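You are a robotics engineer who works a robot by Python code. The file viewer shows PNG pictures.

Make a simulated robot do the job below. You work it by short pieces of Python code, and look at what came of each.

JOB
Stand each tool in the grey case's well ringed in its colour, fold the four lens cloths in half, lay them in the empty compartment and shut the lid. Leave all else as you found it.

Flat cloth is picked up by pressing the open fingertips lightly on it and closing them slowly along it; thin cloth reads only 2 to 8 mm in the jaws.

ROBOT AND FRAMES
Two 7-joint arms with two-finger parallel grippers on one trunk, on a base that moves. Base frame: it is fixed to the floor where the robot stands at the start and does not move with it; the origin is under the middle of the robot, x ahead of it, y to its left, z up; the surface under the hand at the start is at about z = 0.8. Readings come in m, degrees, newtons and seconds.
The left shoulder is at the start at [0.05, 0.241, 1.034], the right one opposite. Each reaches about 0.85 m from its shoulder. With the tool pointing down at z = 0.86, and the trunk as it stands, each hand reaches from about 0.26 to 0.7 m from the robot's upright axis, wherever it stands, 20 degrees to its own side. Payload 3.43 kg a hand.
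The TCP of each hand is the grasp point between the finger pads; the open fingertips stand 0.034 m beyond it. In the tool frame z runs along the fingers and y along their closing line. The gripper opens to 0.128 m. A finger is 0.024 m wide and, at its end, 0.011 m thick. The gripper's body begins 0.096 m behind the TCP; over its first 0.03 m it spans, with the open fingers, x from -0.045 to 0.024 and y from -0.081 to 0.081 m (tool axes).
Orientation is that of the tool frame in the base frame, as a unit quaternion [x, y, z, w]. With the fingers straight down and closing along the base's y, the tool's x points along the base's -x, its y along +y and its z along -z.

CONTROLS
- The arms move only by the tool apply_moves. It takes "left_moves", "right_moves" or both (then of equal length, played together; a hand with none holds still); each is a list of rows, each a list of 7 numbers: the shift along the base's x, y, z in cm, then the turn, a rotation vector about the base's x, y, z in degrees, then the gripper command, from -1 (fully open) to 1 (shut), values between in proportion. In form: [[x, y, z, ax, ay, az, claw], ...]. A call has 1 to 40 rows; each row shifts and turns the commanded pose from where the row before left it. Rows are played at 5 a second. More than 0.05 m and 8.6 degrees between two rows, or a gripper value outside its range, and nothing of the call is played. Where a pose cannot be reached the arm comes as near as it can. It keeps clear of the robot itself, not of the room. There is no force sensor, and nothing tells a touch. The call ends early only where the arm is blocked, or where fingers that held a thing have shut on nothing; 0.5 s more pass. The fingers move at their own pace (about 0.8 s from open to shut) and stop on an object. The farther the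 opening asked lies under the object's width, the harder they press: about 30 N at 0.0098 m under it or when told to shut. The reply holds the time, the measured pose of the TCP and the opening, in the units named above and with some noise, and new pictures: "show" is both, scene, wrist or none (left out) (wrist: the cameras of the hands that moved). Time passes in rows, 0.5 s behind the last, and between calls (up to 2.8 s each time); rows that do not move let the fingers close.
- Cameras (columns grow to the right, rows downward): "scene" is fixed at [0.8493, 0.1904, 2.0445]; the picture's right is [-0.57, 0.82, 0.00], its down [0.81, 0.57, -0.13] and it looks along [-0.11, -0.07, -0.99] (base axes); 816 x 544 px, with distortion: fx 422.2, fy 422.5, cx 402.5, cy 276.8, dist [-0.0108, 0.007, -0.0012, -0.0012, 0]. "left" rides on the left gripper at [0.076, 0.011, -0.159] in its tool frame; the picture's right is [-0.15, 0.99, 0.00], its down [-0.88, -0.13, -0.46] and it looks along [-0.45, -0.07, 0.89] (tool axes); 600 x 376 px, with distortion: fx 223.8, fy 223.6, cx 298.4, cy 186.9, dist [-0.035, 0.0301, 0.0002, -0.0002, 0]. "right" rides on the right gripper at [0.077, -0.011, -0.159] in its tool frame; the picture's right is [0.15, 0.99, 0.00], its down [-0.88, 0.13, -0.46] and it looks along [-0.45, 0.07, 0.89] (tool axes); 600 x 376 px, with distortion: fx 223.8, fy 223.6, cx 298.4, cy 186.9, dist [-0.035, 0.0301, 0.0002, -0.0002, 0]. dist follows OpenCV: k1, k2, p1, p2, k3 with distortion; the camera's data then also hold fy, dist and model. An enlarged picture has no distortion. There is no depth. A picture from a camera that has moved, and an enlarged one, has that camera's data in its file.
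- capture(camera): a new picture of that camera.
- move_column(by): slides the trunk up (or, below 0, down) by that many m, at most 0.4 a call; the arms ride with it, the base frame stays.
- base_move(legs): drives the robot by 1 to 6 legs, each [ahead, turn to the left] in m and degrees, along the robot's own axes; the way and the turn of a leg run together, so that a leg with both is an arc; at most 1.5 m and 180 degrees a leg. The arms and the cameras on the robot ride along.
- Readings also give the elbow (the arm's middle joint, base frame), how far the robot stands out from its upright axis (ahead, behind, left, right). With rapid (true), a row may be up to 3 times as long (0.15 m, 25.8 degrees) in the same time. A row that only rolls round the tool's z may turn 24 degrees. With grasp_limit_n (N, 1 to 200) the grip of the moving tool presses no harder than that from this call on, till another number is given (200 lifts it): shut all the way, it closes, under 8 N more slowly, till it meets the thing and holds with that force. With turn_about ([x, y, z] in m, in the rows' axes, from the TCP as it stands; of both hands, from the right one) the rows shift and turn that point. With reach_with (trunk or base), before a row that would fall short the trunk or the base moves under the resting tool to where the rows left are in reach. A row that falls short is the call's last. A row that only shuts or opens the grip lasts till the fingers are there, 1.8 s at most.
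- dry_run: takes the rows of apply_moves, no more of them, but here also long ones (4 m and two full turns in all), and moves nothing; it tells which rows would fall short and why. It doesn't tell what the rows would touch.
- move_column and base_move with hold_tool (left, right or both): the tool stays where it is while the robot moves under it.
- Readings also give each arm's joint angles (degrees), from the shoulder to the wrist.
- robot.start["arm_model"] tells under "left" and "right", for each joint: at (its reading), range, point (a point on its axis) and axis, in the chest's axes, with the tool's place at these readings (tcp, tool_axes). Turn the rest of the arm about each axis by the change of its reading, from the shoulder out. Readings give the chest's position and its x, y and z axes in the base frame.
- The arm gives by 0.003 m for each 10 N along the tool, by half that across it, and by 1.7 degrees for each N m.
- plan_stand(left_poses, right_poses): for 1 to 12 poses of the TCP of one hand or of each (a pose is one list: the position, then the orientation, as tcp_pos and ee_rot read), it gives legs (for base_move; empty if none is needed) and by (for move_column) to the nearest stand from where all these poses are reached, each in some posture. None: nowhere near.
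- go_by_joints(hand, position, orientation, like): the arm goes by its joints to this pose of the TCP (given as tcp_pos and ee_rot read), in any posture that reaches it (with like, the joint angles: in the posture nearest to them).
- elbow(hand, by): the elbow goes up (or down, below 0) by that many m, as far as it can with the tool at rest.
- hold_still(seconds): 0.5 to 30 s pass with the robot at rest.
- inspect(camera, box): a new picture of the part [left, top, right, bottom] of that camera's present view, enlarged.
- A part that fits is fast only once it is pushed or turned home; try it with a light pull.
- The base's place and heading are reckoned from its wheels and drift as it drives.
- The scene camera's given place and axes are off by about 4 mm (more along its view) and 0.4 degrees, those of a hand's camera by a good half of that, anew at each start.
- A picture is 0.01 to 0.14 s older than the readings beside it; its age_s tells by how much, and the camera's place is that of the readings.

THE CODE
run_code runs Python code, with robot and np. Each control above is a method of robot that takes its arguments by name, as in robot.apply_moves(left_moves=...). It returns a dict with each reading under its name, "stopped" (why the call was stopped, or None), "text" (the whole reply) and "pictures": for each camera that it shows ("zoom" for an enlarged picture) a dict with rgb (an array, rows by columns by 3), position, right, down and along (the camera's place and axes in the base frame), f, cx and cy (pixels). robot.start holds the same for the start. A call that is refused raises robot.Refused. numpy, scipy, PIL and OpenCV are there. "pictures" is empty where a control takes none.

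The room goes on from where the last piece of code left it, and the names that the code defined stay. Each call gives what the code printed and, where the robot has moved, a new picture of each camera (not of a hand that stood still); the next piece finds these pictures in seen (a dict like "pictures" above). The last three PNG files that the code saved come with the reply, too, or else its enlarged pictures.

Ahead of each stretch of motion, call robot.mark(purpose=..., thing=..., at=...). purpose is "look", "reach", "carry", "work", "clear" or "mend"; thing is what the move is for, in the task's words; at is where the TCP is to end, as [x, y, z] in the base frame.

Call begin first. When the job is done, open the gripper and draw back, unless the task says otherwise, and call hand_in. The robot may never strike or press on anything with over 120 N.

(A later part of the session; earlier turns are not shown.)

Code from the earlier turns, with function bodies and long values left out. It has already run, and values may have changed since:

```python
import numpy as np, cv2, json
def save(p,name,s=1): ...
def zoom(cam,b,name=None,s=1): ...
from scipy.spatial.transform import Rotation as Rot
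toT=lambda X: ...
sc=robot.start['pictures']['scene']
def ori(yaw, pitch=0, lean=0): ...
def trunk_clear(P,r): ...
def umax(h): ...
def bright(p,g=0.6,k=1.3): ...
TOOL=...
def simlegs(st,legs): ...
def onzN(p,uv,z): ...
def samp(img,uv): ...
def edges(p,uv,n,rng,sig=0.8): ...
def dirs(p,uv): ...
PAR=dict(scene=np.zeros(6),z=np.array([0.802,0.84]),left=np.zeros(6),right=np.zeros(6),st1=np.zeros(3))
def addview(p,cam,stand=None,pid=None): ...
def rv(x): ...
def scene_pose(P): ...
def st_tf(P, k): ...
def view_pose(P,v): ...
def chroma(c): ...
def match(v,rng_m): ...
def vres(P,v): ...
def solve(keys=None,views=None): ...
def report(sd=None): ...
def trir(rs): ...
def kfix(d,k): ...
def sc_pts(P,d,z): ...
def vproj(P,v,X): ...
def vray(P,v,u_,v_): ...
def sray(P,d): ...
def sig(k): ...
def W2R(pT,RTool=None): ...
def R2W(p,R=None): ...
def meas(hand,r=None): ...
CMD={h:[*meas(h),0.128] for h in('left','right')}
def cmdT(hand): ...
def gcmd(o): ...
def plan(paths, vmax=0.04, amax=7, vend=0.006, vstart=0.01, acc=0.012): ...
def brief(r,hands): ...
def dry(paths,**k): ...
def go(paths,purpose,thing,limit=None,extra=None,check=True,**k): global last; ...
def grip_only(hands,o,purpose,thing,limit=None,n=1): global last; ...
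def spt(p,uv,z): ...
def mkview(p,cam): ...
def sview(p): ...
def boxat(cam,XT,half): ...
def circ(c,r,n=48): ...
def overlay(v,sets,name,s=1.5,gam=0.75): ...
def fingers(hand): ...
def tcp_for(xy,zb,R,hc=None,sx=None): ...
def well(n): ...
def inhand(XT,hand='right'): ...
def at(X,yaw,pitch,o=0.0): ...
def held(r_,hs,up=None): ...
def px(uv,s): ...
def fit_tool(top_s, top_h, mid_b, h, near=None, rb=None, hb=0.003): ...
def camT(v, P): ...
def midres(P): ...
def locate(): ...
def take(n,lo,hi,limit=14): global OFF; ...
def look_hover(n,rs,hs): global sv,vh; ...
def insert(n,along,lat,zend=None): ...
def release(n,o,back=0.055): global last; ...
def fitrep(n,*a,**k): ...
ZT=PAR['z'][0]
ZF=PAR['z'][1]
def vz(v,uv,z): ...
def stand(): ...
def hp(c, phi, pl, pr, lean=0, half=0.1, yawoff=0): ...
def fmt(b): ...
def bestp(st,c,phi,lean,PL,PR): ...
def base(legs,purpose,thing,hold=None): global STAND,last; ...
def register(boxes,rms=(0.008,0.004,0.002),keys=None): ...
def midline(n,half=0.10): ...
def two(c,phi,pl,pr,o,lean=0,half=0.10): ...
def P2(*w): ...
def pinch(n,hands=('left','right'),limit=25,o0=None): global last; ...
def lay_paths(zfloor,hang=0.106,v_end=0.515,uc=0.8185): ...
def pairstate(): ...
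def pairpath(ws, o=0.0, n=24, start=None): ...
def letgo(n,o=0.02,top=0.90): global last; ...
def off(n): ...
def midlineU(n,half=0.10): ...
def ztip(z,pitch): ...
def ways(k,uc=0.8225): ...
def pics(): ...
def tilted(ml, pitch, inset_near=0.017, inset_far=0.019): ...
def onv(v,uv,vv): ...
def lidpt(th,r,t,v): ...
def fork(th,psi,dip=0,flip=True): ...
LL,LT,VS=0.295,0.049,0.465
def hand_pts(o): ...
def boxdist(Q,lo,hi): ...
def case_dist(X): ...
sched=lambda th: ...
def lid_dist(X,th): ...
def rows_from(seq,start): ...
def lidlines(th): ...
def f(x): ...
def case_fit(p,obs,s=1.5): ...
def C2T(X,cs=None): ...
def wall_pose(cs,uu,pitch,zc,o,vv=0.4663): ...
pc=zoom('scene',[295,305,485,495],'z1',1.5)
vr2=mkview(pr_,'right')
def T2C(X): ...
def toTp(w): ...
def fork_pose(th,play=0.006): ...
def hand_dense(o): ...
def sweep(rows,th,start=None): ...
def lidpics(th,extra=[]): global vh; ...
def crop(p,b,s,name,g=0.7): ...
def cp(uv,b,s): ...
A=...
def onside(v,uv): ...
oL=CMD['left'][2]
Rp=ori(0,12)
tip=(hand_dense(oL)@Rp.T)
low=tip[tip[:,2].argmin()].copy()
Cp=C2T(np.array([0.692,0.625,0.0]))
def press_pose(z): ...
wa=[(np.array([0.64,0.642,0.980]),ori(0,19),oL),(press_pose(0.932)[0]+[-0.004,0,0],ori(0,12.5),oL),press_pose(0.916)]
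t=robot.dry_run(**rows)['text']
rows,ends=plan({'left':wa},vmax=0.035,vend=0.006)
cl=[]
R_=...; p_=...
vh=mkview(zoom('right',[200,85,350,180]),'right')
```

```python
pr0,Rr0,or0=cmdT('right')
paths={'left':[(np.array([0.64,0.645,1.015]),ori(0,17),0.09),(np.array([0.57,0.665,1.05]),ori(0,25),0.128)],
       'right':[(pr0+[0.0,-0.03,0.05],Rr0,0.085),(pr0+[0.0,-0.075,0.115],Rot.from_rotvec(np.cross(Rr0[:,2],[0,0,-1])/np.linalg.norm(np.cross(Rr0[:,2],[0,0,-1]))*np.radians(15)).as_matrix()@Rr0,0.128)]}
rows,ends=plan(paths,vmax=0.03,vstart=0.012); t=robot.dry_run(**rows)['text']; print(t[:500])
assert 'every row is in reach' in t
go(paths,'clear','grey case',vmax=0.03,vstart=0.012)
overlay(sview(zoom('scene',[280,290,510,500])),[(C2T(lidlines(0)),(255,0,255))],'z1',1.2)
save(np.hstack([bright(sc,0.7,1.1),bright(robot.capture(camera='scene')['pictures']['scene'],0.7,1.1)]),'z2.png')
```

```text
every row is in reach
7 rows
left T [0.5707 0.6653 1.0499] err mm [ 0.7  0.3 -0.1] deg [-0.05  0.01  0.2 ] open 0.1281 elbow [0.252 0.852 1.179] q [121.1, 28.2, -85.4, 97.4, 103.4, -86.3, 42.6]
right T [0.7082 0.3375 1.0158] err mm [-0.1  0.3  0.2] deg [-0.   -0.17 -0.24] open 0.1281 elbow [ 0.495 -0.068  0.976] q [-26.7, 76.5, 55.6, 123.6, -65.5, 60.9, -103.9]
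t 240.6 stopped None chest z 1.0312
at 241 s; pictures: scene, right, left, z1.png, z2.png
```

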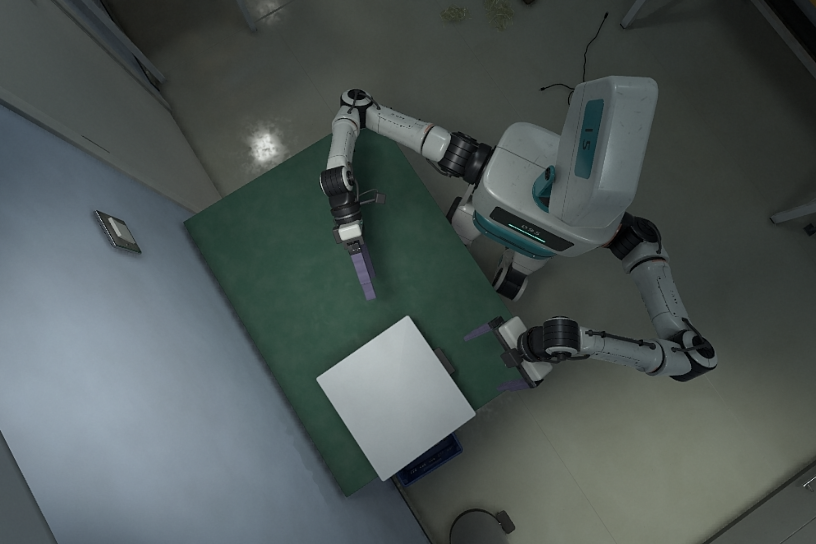

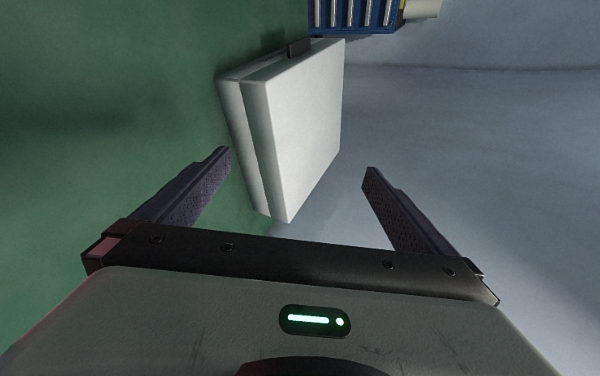

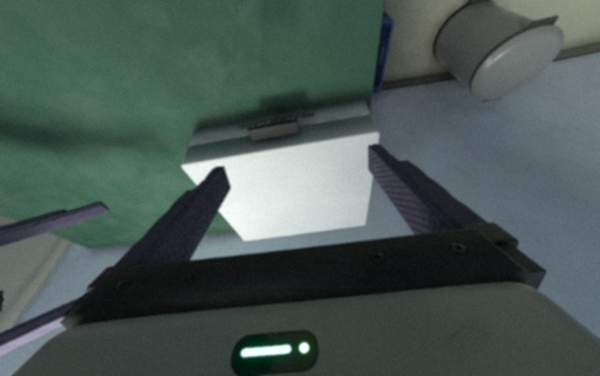

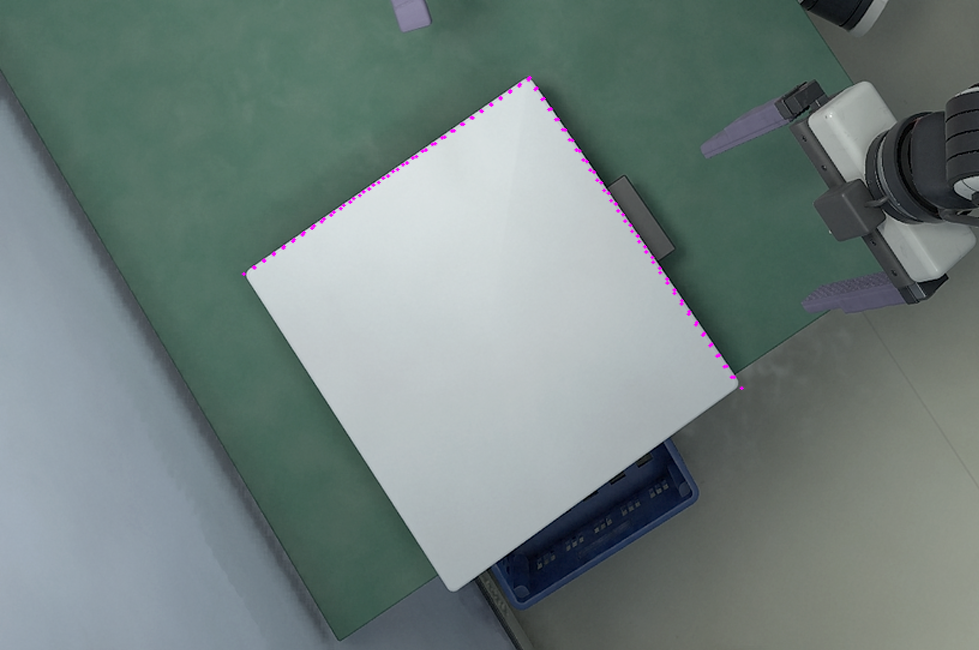

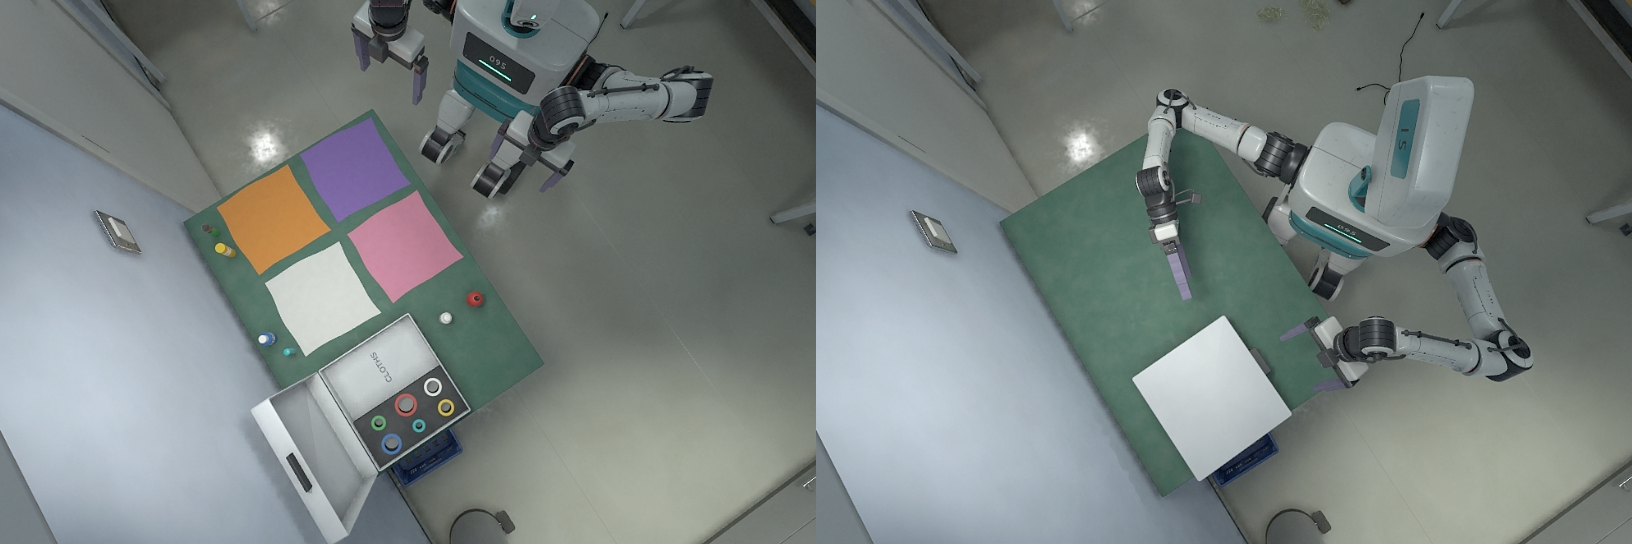

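Request:
hand_in()

```text
Handed in.
```

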